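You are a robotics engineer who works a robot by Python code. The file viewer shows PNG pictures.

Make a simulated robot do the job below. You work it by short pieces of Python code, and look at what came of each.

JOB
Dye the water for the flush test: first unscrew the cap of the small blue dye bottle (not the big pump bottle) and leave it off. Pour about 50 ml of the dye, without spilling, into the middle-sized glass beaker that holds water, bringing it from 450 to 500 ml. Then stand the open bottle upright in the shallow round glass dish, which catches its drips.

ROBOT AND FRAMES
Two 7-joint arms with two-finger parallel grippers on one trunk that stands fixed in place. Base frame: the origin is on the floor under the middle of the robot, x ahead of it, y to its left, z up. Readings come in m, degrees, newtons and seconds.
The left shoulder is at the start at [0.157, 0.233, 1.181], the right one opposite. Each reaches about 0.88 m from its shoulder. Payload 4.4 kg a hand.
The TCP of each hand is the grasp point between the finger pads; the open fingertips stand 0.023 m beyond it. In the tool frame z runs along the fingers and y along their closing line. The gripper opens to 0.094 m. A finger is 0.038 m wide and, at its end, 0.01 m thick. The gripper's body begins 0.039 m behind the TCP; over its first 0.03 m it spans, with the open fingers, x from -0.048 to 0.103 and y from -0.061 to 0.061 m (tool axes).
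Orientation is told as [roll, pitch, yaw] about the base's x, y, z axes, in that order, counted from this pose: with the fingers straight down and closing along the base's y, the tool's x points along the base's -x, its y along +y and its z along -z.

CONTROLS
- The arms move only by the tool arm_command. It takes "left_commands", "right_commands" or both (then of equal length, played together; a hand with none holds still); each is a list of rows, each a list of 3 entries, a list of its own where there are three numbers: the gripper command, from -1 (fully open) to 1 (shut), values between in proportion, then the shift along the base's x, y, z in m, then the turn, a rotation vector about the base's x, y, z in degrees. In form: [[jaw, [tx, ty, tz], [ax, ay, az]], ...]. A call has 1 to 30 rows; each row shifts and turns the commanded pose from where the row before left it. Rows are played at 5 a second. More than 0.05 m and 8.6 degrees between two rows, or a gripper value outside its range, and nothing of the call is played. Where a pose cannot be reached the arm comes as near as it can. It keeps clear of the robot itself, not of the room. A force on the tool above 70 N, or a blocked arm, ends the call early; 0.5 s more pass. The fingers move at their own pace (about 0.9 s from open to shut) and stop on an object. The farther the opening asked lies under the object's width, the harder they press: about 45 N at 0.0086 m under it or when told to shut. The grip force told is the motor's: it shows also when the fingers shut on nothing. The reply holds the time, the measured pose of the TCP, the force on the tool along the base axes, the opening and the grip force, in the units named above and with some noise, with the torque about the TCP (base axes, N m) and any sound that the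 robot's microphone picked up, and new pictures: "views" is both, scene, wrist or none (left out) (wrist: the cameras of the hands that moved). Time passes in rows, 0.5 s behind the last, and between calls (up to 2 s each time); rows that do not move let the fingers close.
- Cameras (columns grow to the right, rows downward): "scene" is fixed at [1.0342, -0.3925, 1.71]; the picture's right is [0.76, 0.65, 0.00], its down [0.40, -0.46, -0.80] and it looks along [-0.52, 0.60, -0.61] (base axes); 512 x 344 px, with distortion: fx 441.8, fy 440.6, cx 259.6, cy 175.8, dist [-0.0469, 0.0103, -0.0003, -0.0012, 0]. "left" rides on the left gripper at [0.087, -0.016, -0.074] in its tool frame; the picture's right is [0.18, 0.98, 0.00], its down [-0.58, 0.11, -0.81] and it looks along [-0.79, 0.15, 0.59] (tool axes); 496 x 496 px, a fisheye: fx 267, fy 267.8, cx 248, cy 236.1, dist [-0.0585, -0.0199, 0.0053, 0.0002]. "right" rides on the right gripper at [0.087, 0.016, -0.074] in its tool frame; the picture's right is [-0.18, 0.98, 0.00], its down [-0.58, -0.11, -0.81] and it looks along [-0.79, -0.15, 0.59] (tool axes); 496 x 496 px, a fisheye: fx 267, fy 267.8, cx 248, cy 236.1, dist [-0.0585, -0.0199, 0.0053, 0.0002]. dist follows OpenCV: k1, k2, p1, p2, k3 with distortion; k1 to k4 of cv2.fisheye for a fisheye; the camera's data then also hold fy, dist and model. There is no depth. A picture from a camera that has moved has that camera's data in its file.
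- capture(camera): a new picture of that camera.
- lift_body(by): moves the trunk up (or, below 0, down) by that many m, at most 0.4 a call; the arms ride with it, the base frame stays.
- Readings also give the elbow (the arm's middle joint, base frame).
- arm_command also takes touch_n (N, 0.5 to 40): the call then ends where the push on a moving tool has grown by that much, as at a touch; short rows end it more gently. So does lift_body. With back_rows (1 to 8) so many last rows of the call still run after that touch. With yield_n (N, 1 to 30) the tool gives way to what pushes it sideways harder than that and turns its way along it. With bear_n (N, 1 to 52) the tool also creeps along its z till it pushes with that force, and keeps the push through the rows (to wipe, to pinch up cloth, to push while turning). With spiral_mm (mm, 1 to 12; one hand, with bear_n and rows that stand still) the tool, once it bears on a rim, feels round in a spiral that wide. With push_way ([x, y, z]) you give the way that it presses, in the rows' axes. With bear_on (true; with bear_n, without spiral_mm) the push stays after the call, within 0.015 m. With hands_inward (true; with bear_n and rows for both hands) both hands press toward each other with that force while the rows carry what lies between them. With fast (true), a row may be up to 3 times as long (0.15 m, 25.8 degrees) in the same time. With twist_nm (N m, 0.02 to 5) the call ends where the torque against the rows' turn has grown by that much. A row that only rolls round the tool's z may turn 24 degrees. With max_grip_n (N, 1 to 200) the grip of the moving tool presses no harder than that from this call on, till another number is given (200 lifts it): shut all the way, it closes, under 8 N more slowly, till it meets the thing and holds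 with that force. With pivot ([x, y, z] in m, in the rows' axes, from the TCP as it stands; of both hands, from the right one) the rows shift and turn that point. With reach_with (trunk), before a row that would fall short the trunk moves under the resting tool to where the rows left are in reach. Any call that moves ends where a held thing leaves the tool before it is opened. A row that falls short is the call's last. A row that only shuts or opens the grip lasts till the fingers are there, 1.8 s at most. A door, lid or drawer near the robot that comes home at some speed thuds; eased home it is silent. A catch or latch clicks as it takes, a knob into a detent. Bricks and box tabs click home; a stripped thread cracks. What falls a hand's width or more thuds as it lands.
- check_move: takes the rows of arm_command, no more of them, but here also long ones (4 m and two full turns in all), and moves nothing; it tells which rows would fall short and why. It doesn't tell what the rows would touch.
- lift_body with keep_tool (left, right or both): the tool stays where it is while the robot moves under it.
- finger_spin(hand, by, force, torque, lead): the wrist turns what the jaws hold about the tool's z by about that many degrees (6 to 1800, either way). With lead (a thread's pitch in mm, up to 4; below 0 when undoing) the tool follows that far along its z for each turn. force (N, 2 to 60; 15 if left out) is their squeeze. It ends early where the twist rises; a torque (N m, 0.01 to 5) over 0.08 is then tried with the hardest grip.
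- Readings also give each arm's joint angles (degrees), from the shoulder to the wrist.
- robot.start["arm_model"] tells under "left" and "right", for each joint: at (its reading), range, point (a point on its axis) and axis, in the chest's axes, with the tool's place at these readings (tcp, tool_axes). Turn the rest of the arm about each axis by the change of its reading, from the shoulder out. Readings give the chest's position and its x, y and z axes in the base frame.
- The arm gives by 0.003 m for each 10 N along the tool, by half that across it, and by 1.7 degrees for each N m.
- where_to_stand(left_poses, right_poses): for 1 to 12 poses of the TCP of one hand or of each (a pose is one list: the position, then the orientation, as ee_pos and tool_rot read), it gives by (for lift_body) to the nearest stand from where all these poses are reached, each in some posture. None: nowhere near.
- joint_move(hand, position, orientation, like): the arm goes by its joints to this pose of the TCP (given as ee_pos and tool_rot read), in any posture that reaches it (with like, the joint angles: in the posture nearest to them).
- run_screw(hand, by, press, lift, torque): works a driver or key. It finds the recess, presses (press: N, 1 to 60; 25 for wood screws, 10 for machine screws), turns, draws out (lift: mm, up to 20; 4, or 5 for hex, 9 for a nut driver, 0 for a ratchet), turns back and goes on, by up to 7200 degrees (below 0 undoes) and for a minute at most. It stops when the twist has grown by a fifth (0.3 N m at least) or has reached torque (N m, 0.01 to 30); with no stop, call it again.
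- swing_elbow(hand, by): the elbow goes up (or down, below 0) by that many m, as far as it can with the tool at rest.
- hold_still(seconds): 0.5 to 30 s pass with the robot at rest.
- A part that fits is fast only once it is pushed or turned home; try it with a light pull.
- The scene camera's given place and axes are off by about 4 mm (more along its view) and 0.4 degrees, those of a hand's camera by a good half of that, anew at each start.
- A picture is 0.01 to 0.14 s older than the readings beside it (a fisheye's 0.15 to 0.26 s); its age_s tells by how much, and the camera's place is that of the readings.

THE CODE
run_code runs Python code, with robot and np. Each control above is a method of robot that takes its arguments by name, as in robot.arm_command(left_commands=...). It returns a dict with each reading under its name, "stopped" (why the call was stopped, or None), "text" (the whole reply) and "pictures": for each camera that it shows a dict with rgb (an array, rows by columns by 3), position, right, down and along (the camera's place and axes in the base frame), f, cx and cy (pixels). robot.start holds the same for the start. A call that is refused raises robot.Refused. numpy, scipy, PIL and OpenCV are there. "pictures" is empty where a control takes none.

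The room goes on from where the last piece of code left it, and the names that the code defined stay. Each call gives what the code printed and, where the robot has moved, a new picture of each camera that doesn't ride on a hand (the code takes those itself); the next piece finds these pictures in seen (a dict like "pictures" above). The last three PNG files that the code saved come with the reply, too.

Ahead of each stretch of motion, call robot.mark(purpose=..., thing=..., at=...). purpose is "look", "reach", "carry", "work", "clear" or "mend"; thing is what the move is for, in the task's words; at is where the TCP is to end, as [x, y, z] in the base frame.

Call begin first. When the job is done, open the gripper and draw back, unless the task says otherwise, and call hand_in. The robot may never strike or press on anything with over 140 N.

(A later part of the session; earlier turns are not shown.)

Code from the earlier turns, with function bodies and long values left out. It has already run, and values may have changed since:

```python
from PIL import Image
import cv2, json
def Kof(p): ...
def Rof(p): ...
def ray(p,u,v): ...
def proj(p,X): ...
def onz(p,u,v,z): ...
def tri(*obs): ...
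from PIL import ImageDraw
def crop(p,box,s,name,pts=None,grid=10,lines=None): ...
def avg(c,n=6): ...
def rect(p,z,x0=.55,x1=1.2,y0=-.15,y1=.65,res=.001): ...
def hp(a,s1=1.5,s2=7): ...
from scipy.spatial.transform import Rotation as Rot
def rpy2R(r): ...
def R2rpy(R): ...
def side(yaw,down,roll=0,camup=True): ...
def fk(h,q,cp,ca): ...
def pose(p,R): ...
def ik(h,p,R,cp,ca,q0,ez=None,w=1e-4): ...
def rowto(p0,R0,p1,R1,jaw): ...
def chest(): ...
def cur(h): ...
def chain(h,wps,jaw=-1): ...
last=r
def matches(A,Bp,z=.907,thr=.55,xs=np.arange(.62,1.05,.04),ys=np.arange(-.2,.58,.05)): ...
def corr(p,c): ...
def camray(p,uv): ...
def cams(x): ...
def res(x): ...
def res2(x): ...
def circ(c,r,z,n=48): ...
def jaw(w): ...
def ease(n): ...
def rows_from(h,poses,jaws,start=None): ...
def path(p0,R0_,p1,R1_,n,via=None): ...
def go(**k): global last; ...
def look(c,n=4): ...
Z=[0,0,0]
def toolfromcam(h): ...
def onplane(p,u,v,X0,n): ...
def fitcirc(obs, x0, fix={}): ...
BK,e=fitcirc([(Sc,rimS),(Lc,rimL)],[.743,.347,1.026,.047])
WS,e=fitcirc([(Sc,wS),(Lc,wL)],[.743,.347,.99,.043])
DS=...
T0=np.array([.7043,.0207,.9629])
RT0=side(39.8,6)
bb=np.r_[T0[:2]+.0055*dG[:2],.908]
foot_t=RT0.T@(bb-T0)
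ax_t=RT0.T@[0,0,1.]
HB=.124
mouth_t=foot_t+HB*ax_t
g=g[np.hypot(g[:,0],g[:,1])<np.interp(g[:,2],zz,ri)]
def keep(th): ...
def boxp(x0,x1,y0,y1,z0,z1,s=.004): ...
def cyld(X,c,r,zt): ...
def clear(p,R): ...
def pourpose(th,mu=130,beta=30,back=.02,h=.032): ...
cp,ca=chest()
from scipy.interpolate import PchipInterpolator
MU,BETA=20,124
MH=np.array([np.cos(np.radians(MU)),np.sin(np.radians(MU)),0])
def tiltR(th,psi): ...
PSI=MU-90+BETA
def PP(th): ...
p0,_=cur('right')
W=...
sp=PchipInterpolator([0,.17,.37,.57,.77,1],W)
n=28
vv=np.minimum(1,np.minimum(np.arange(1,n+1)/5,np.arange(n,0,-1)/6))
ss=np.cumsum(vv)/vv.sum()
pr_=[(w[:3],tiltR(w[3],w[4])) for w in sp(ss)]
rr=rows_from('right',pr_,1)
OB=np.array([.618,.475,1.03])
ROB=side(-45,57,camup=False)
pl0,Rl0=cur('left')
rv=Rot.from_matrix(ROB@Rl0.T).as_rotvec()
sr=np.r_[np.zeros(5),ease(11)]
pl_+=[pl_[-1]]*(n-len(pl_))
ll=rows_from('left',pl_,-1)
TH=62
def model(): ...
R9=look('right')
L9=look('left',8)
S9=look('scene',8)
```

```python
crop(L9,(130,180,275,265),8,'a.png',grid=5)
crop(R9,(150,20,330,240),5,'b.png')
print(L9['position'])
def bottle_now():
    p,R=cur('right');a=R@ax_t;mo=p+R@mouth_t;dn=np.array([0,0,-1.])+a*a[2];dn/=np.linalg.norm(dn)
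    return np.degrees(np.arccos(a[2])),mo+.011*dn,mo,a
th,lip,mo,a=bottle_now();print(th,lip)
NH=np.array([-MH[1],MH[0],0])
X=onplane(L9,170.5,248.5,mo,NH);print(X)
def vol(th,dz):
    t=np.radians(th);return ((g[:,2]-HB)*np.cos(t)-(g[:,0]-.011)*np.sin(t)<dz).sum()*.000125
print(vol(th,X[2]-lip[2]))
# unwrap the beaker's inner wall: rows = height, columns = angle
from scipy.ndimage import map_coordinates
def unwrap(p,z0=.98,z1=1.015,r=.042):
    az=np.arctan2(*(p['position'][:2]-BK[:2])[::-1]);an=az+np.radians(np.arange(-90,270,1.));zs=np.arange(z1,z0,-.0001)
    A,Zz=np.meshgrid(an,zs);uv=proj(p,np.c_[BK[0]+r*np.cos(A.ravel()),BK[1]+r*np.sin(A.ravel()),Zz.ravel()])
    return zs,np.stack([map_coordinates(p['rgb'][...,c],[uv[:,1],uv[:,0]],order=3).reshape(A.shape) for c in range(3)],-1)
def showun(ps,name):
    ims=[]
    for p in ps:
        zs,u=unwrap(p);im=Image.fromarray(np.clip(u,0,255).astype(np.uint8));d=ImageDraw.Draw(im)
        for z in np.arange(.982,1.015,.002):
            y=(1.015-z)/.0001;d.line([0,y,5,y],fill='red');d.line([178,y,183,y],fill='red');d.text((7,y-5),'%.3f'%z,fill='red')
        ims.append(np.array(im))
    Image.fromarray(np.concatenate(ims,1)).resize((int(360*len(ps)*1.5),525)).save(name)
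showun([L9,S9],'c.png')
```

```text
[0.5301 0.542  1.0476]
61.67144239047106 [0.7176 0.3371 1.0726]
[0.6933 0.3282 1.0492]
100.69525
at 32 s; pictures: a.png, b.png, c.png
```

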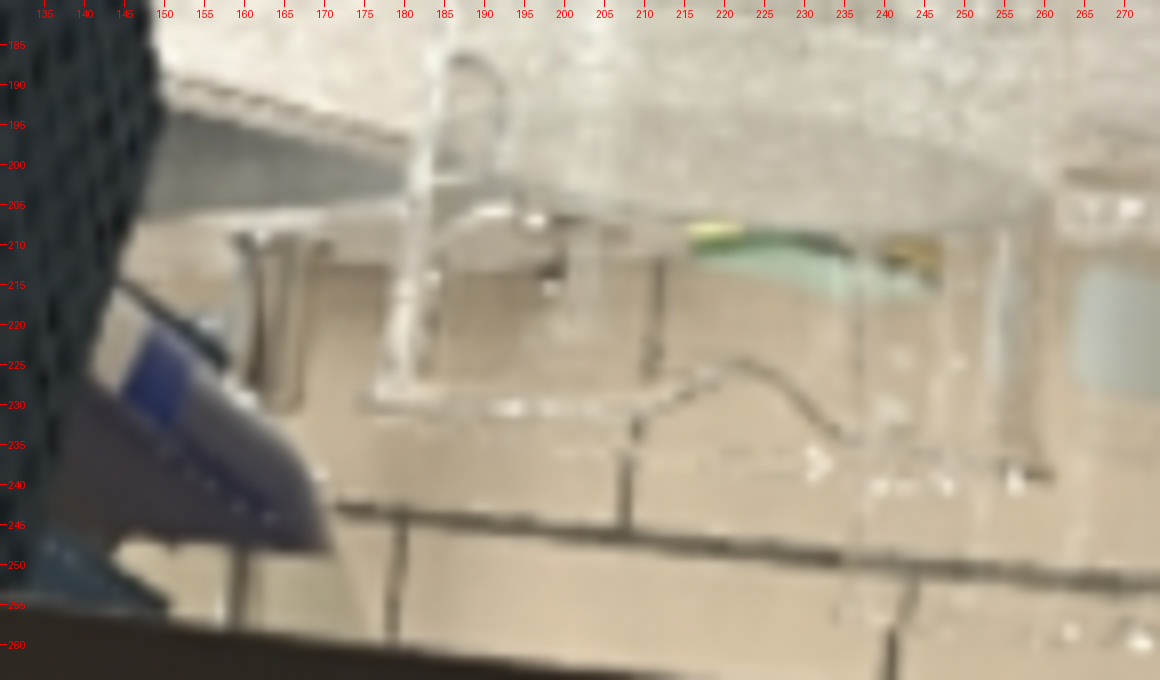

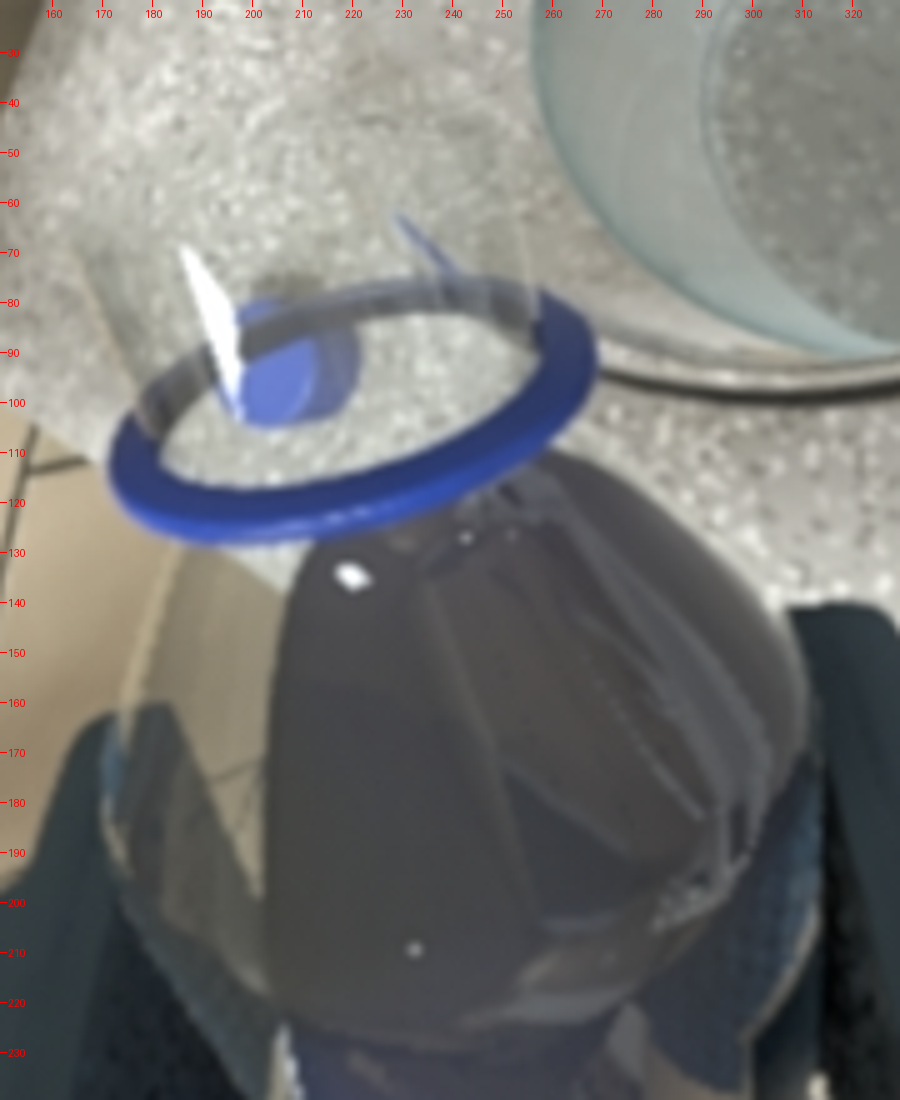

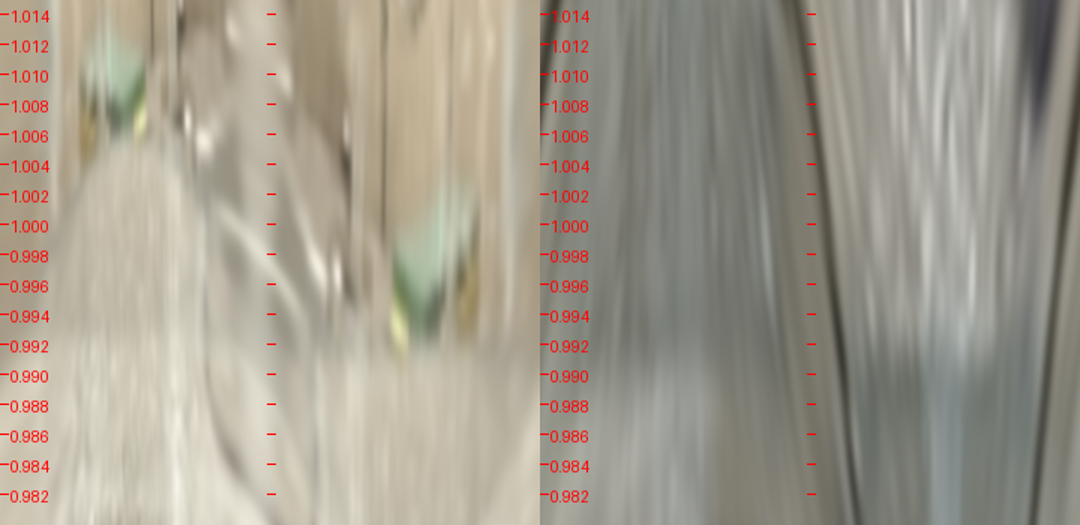

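```python
def tilt(to,n,hold=0):
    global TH
    ths=TH+(to-TH)*ease(n)
    rows=rows_from('right',[PP(t) for t in ths],1,start=PP(TH))+[[1,Z,Z]]*hold
    r=robot.arm_command(right_commands=rows);globals()['last']=r;TH=to
    print(r['t'],r['stopped'],r['right_force'],bottle_now()[:2],[l for l in r['text'].split('\n') if 'sound' in l or 'hear' in l or 'short' in l])
def view(n=3):
    global Rn,Ln,Sn
    Ln=look('left',n);Rn=look('right',1);Sn=look('scene',n)
    a=crop(Ln,(130,110,280,275),5,'a.png');b=crop(Sn,(325,175,405,270),8,'b.png')
    im=Image.new('RGB',(a.width+b.width,a.height));im.paste(a,(0,0));im.paste(b,(a.width,0));im.save('a.png')
    crop(Rn,(140,0,420,260),4,'b.png');showun([Ln,Sn],'c.png')
robot.mark(purpose='work',thing='dye into the middle-sized beaker of water',at=[float(v) for v in PP(85)[0]])
tilt(78,10);view()
```

```text
34.8 None [0.0, 0.6, -2.3] (np.float64(78.09375014913991), array([0.725 , 0.3403, 1.0587])) []
at 35 s; pictures: scene, a.png, b.png, c.png
```

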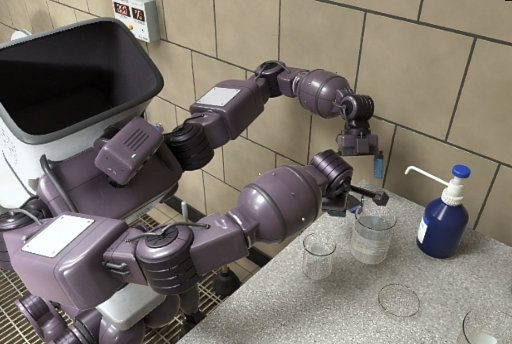

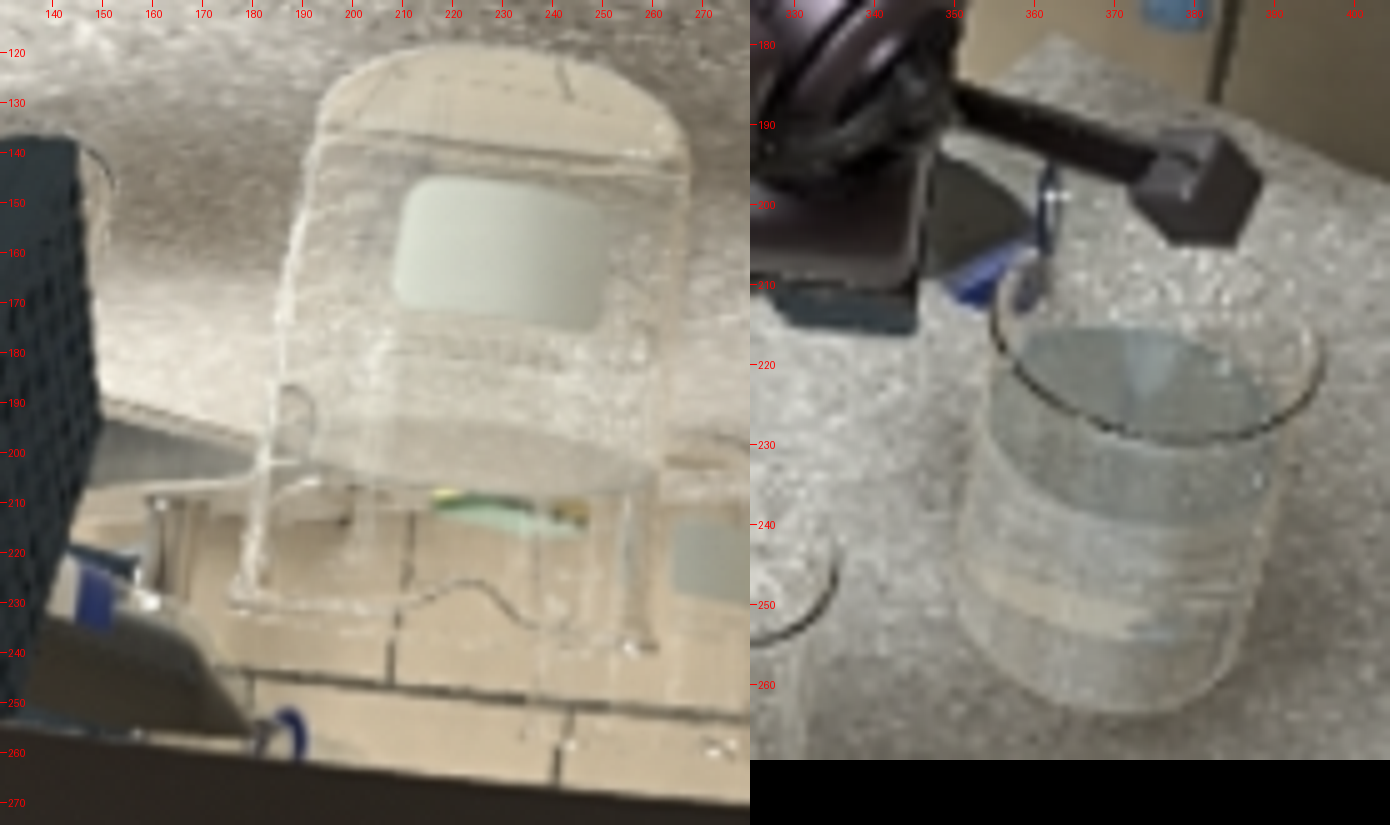

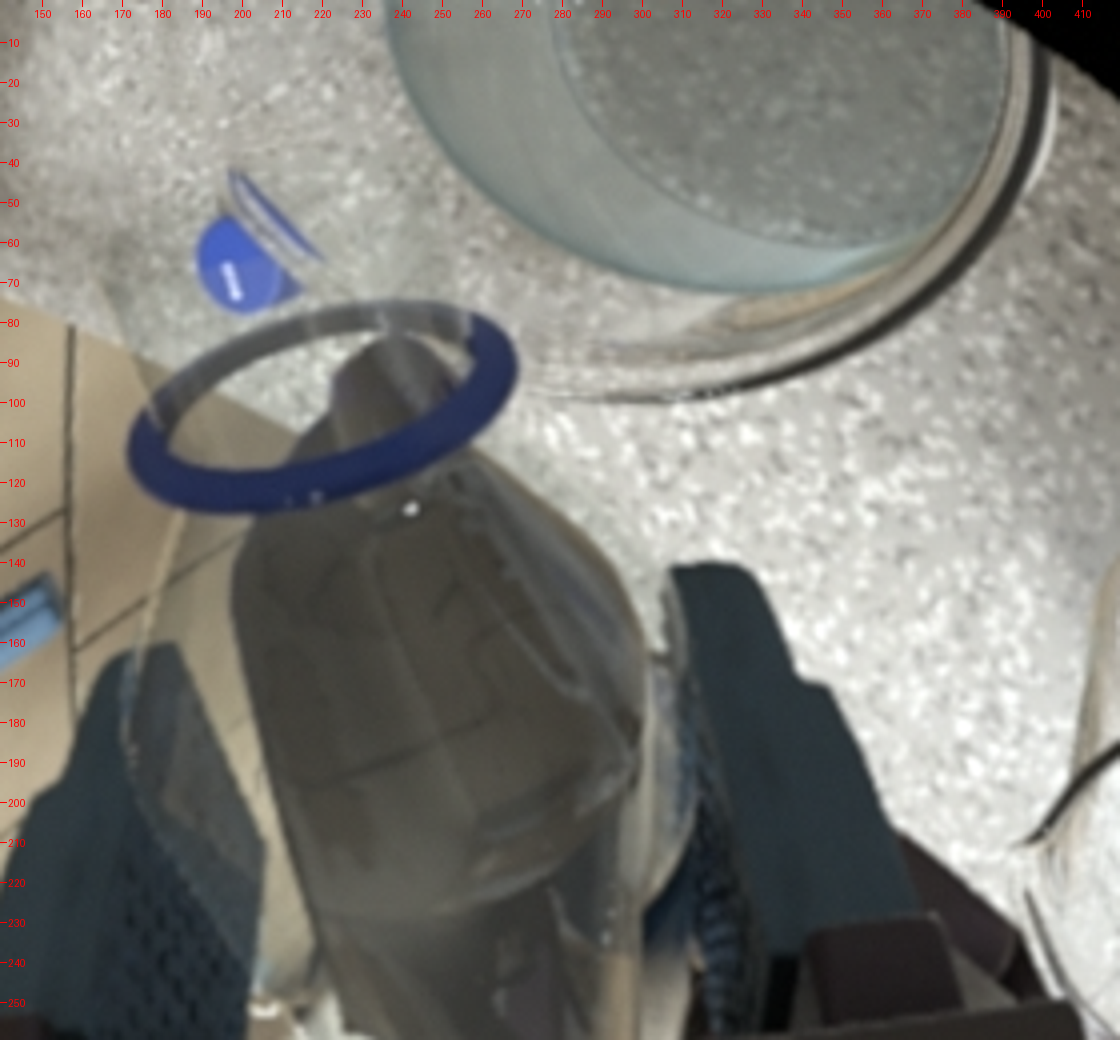

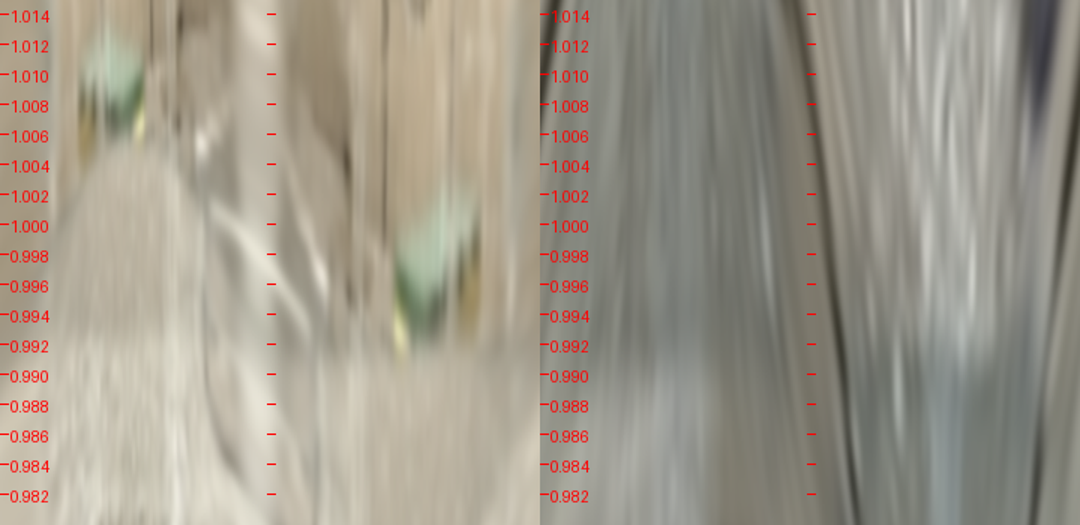

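```python
Lb,Sb=Ln,Sn
tilt(85,6,hold=4);view()
```

```text
37.5 None [0.7, 0.4, -0.9] (np.float64(84.90544658387411), array([0.7246, 0.3389, 1.0534])) []
at 42 s; pictures: scene, a.png, b.png, c.png
```

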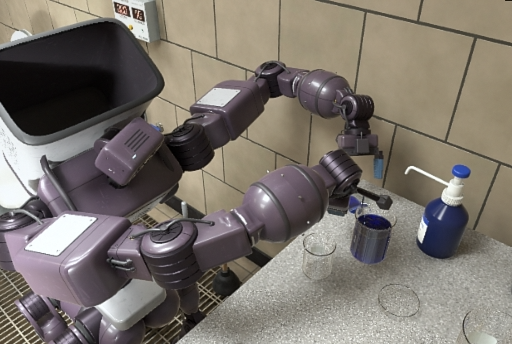

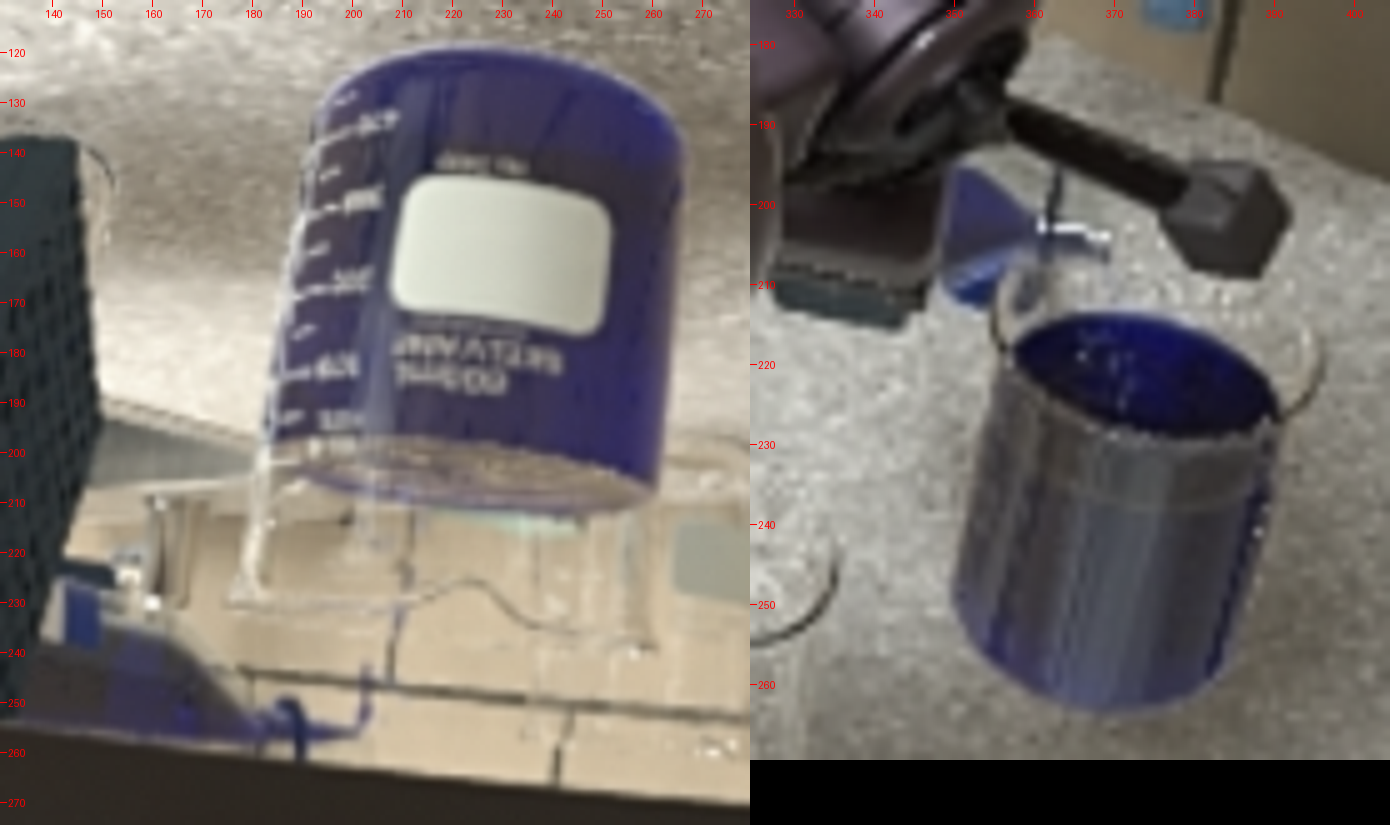

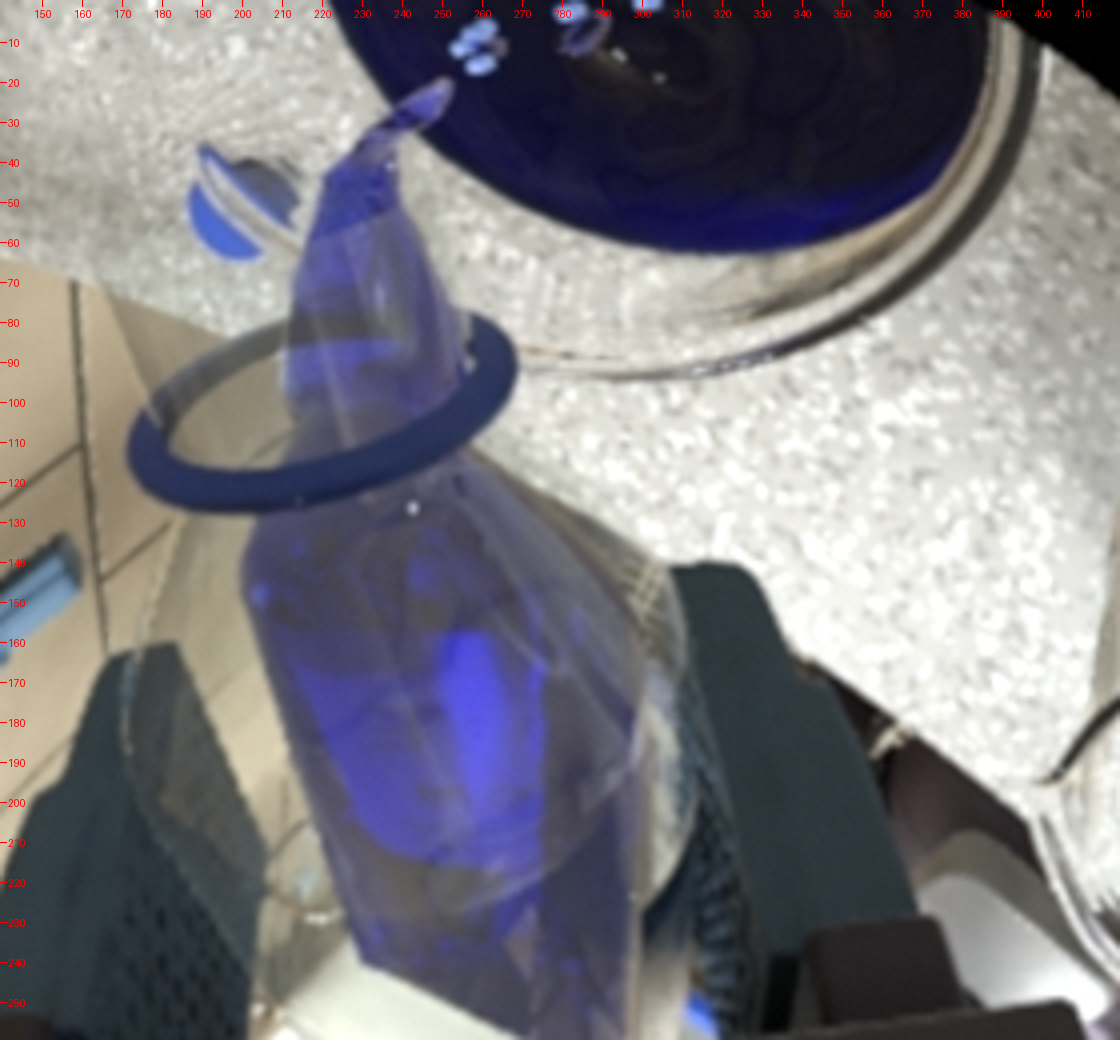

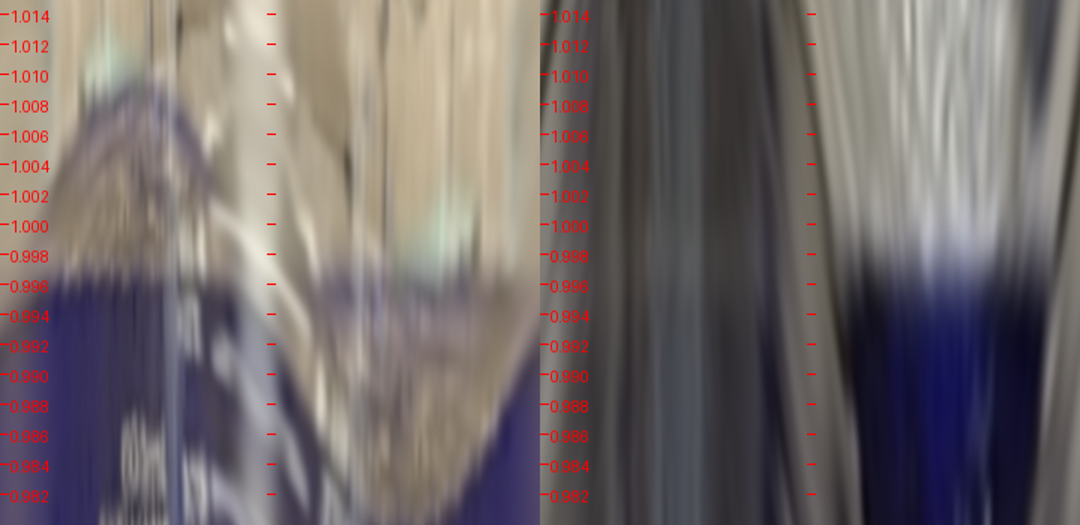

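```python
def edge(p,cols,zlo,zhi,ch,sign):
    zs,u=unwrap(p);pr=(u[:,cols]@np.array(ch,float)).mean(1);d=np.gradient(cv2.GaussianBlur(pr[:,None],(0,0),4)[:,0],zs)*sign
    k=(zs>zlo)&(zs<zhi);i=np.where(k)[0][np.argmax(d[k])];w=np.clip(d[i-15:i+16]-.4*d[i],0,None);return round(float((zs[i-15:i+16]*w).sum()/w.sum()),5)
print('base near',[edge(p,slice(55,105),.988,.997,[1,1,1],-1) for p in (L9,Lb)],'scene far',[edge(p,slice(235,260),.986,.998,[1,0,0],1) for p in (S9,Sb)])
print('prev',edge(Ln,slice(55,105),.99,1.004,[1,1,0],1),edge(Sn,slice(235,260),.99,1.008,[1,0,0],1))
view(4)
print('now',edge(Ln,slice(55,105),.99,1.004,[1,1,0],1),edge(Sn,slice(235,260),.99,1.008,[1,0,0],1))
def marks(ps):
    ims=[]
    for p in ps:
        zs,u=unwrap(p,.92,1.02,.0435);im=Image.fromarray(np.clip(u[:,60:180],0,255).astype(np.uint8)).resize((480,len(zs)));d=ImageDraw.Draw(im)
        for z in np.arange(.925,1.02,.005):
            y=(1.02-z)/.0001;d.line([435,y,445,y],fill='red');d.text((447,y-5),'%.3f'%z,fill='red')
        ims.append(np.array(im))
    Image.fromarray(np.concatenate(ims,1)).save('c.png')
marks([Lb,Ln])
```

```text
base near [0.99247, 0.99251] scene far [0.99192, 0.99239]
prev 0.99657 0.99709
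now 0.99818 0.9979
at 47 s; pictures: a.png, b.png, c.png
```

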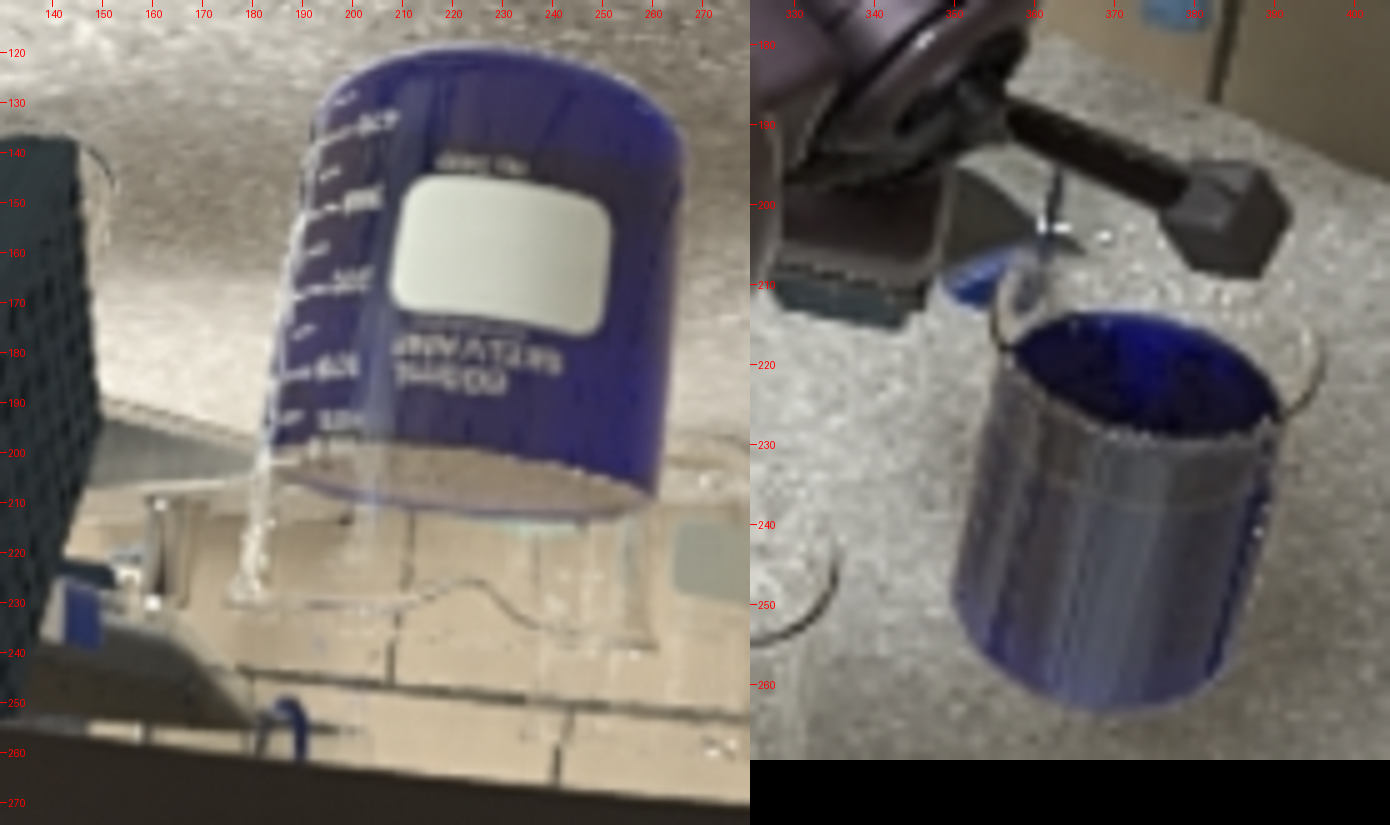

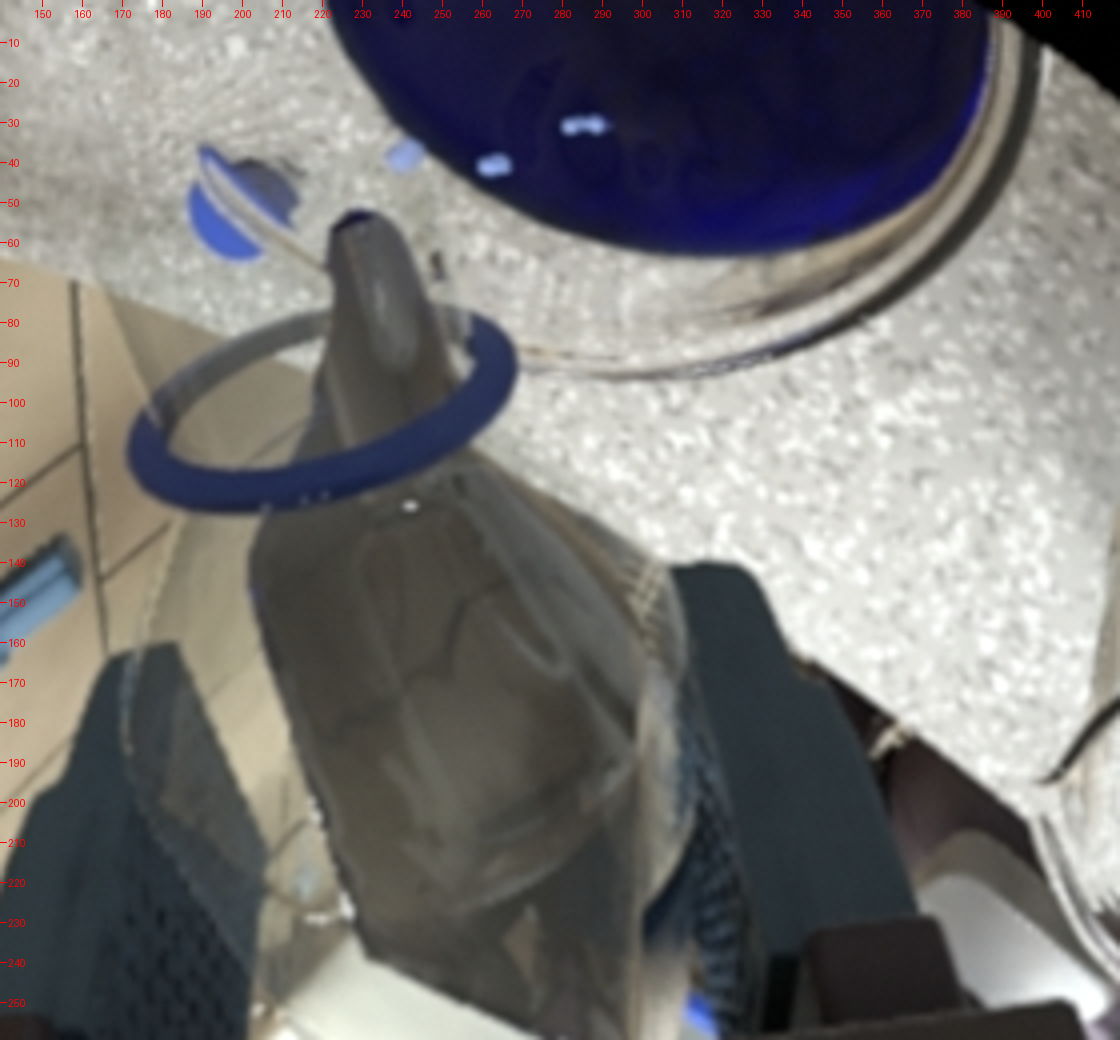

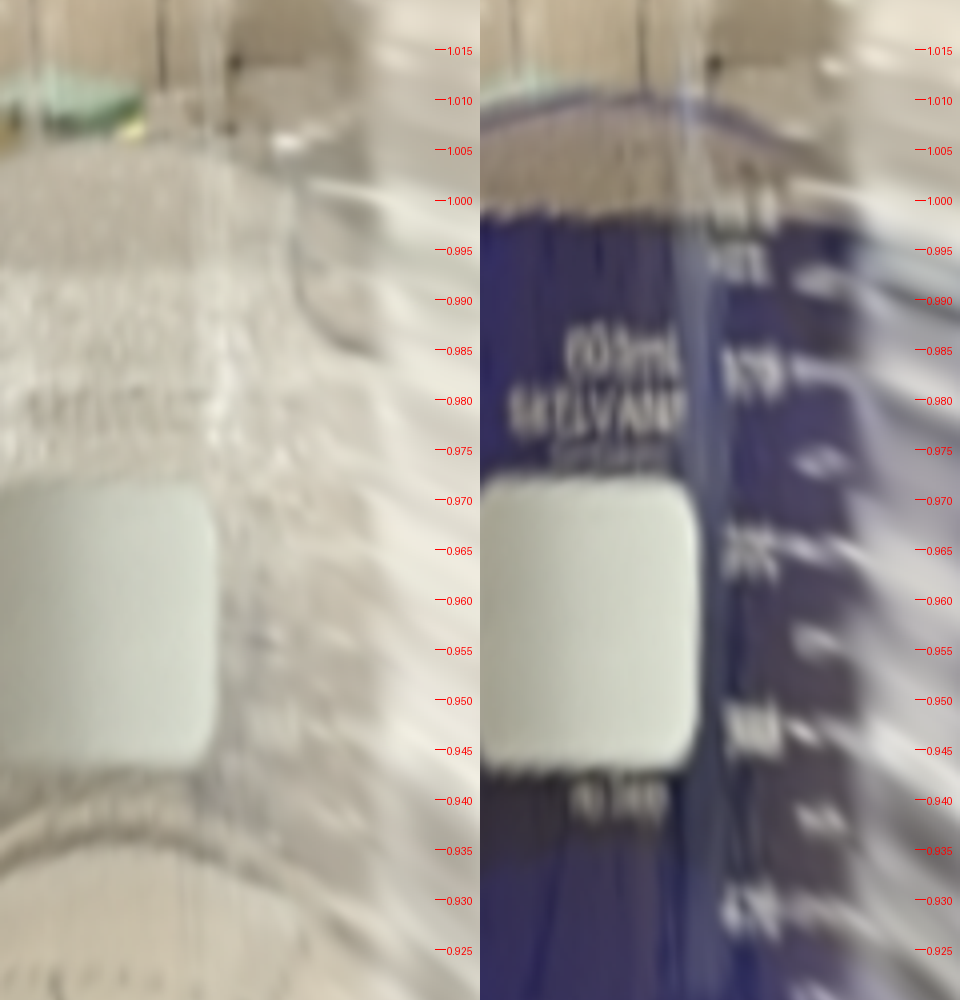

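```python
def ml(): return (edge(look('left',1),slice(55,105),.994,1.006,[1,1,0],1)-.9925)/.009*50
v=ml();print('start',v)
if v<46:
    tilt(85+min(3.4,(50-v)/5.8+.2),4,hold=5)
    for i in range(6):
        v=ml();print(last['t'],round(v,1))
        if v>=48.7: break
        last=robot.hold_still(seconds=0.5)
if v>=47:
    tilt(68,7)
view(3);print('end',ml(),edge(Sn,slice(235,260),.99,1.008,[1,0,0],1));marks([Lb,Ln])
```

```text
start 32.3888888888889
48.6 None [-0.3, -0.8, -0.3] (np.float64(88.02932431670479), array([0.7265, 0.3411, 1.0541])) []
48.6 43.4
50.0 54.3
52.7 None [0.1, 0.5, -1.6] (np.float64(68.09407983096776), array([0.7203, 0.3385, 1.065 ])) []
end 49.61111111111108 1.001
at 53 s; pictures: scene, a.png, b.png, c.png
```

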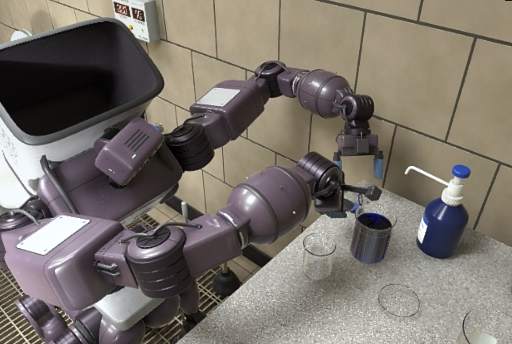

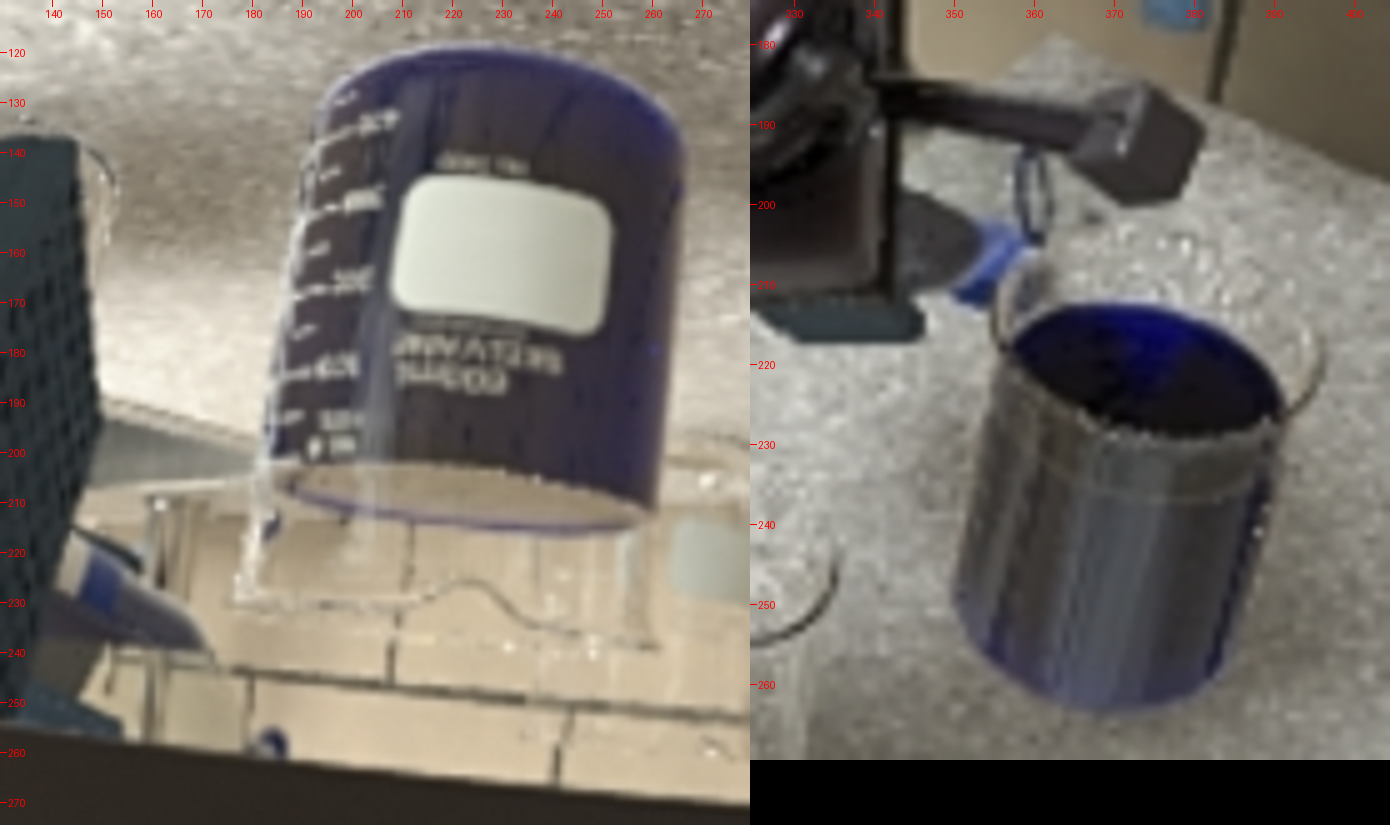

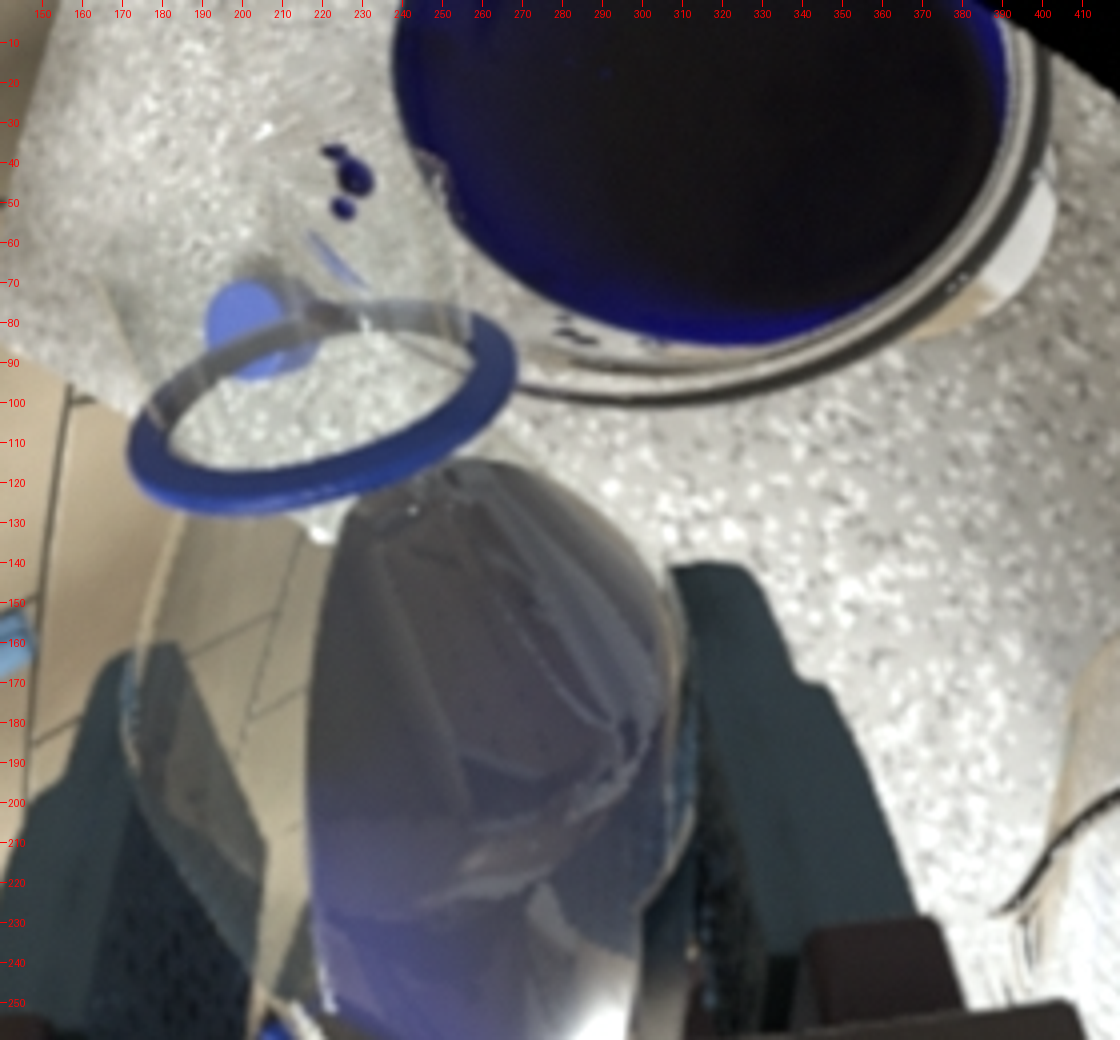

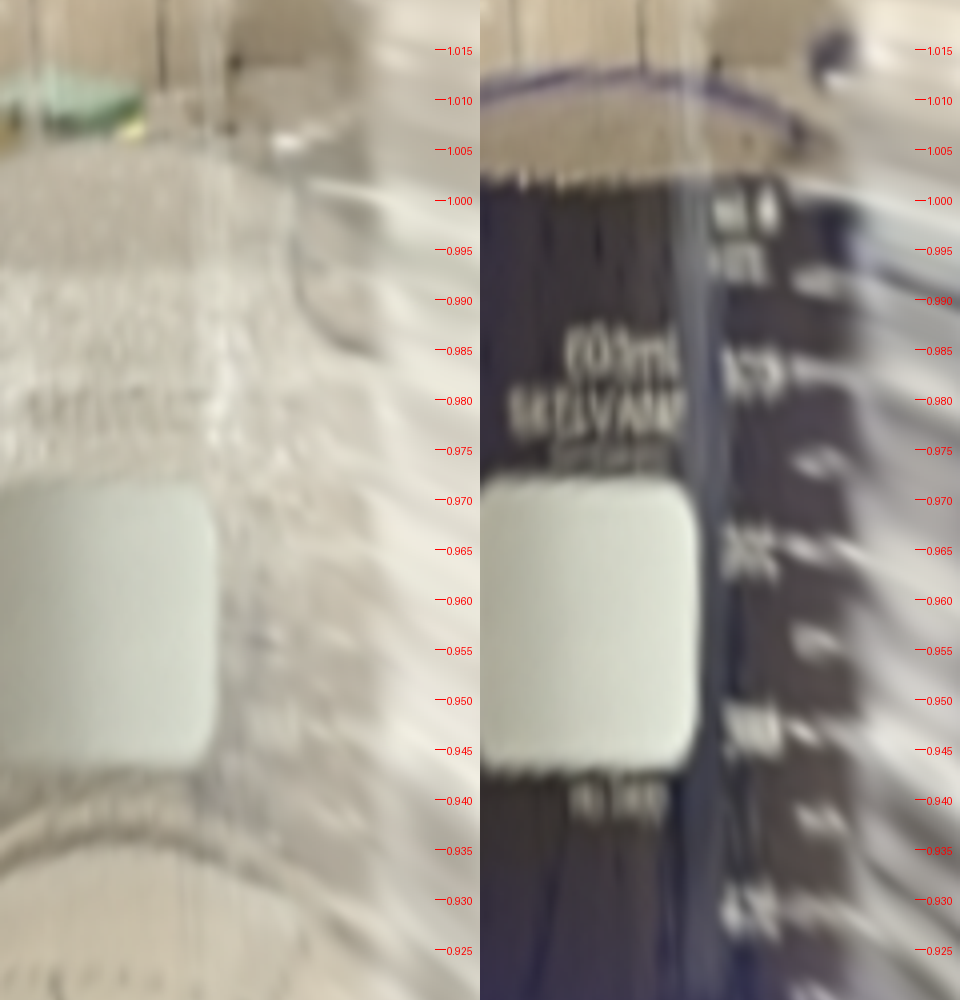

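```python
print(ml())
RD=side(48,6);PD=np.r_[DS[:2],.910]-RD@foot_t;print(PD)
W=np.array([[*PP(68)[0],68,PSI],[.651,.303,1.072,44,PSI],[.68,.275,1.098,18,52],[.76,.245,1.10,2,49],[.845,.248,1.072,0,48],[*(PD+[0,0,.055]),0,48],[*(PD+[0,0,.018]),0,48]])
sp=PchipInterpolator([0,.17,.35,.54,.73,.89,1],W)
n=28;vv=np.minimum(1,np.minimum(np.arange(1,n+1)/4,np.arange(n,0,-1)/5));ss=np.cumsum(vv)/vv.sum()
pr_=[(w[:3],tiltR(w[3],w[4])) for w in sp(ss)]
rr=rows_from('right',pr_,1,start=PP(68))
for (p,R),k in zip(pr_,rr):
    c=clear(p,R);print(p,min(v[0] for v in c.values()),min((v[1],kk) for kk,v in c.items()),round(np.linalg.norm(k[1]),3),round(np.linalg.norm(k[2]),1))
print(robot.check_move(right_commands=rr+[[1,[0,0,-.02],Z]])['text'])
```

```text
49.666666666667
[0.8665 0.2511 0.9649]
[0.6558 0.3123 1.0567] 12 (39, 'fing') 0.001 1.4
[0.6542 0.3118 1.0582] 15 (40, 'fing') 0.002 2.9
[0.6525 0.3106 1.0608] 15 (41, 'fing') 0.003 4.3
[0.6514 0.3082 1.0647] 19 (42, 'fing') 0.005 5.8
[0.651  0.3052 1.069 ] 24 (43, 'fing') 0.005 5.8
[0.6513 0.3017 1.0737] 31 (42, 'bottle') 0.006 5.9
[0.6547 0.2965 1.0805] 38 (39, 'bottle') 0.009 6.3
[0.6613 0.2898 1.0881] 40 (38, 'bottle') 0.012 6.4
[0.6698 0.2825 1.0945] 37 (39, 'bottle') 0.013 6.0
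[0.6793 0.2755 1.0979] 32 (42, 'bottle') 0.012 5.1
[0.6912 0.2681 1.0987] 26 (43, 'bottle') 0.014 4.5
[0.7077 0.2596 1.0993] 23 (46, 'bottle') 0.019 4.4
[0.7268 0.2518 1.0997] 23 (48, 'bottle') 0.021 3.9
[0.7464 0.2464 1.0999] 27 (50, 'bottle') 0.02 2.8
[0.7649 0.245  1.0999] 30 (56, 'bottle') 0.019 1.3
[0.7853 0.2454 1.097 ] 35 (59, 'body') 0.021 0.7
[0.8068 0.246  1.0913] 43 (56, 'wrist') 0.022 0.6
[0.8264 0.2469 1.0837] 51 (48, 'wrist') 0.021 0.4
[0.8412 0.2477 1.0753] 55 (42, 'wrist') 0.017 0.2
[0.85   0.2485 1.066 ] 55 (37, 'wrist') 0.013 0.0
[0.8576 0.2495 1.0534] 55 (31, 'wrist') 0.015 0.0
[0.8633 0.2505 1.0388] 56 (27, 'wrist') 0.016 0.0
[0.8663 0.2511 1.0241] 57 (28, 'wrist') 0.015 0.0
[0.8665 0.2511 1.0105] 57 (28, 'wrist') 0.014 0.0
[0.8665 0.2511 0.9995] 57 (28, 'wrist') 0.011 0.0
[0.8665 0.2511 0.9912] 57 (28, 'wrist') 0.008 0.0
[0.8665 0.2511 0.9857] 57 (28, 'wrist') 0.006 0.0
[0.8665 0.2511 0.9829] 57 (28, 'wrist') 0.003 0.0
every row is in reach
at 53 s; pictures: scene
```

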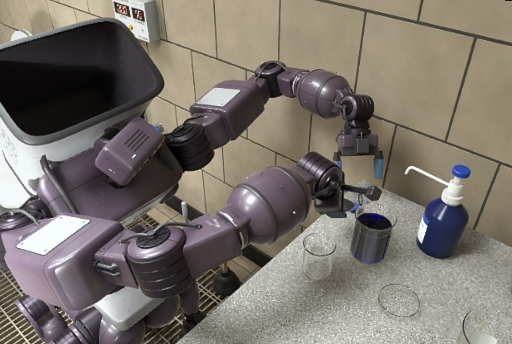

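```python
robot.mark(purpose='carry',thing='open dye bottle to the shallow glass dish',at=[float(v) for v in PD])
r=go(right_commands=rr)
R10=look('right',2);L10=look('left',2);S10=look('scene',4)
md=np.r_[model(),circ(DS,DS[3],DS[2])]
crop(R10,(60,0,440,300),3,'a.png',proj(R10,md),grid=20);crop(L10,(100,40,400,300),4,'b.png',grid=20);crop(S10,(220,170,460,344),5,'c.png')
```

```text
t: 59.0
left_ee_pos: [0.6192, 0.4733, 1.0308]
left_tool_rot: [0.0, -32.8, -44.8]
left_force: [-0.6, 0.4, 0.5]
left_ft_torque: [-0.01, 0.0, 0.03]
left_grip_width: 0.0936
left_grasp_force: 0.0
left_joint angles: [142.1, 127.1, -94.4, 113.5, -61.5, 67.7, 149.2]
left_elbow: [0.219, 0.6028, 1.1224]
right_ee_pos: [0.8662, 0.251, 0.9793]
right_tool_rot: [-1.1, 84.0, -132.9]
right_force: [0.4, -0.4, -0.3]
right_ft_torque: [-0.01, 0.01, 0.0]
right_grip_width: 0.0529
right_grasp_force: 44.4
right_joint angles: [126.0, 24.5, -81.5, 67.8, 1.1, -22.5, -89.2]
right_elbow: [0.6166, -0.184, 1.0346]
right joints allow a turn about the tool's z of: [180.0, -170.0]
trunk travel left (down, up): [-0.062, 0.326]
chest position: [0.1947, -0.0011, 1.0528]
chest axes: [[0.7733, -0.0001, -0.634], [0.0, 1.0, -0.0001], [0.634, 0.0001, 0.7733]]
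at 59 s; pictures: scene, a.png, b.png, c.png
```

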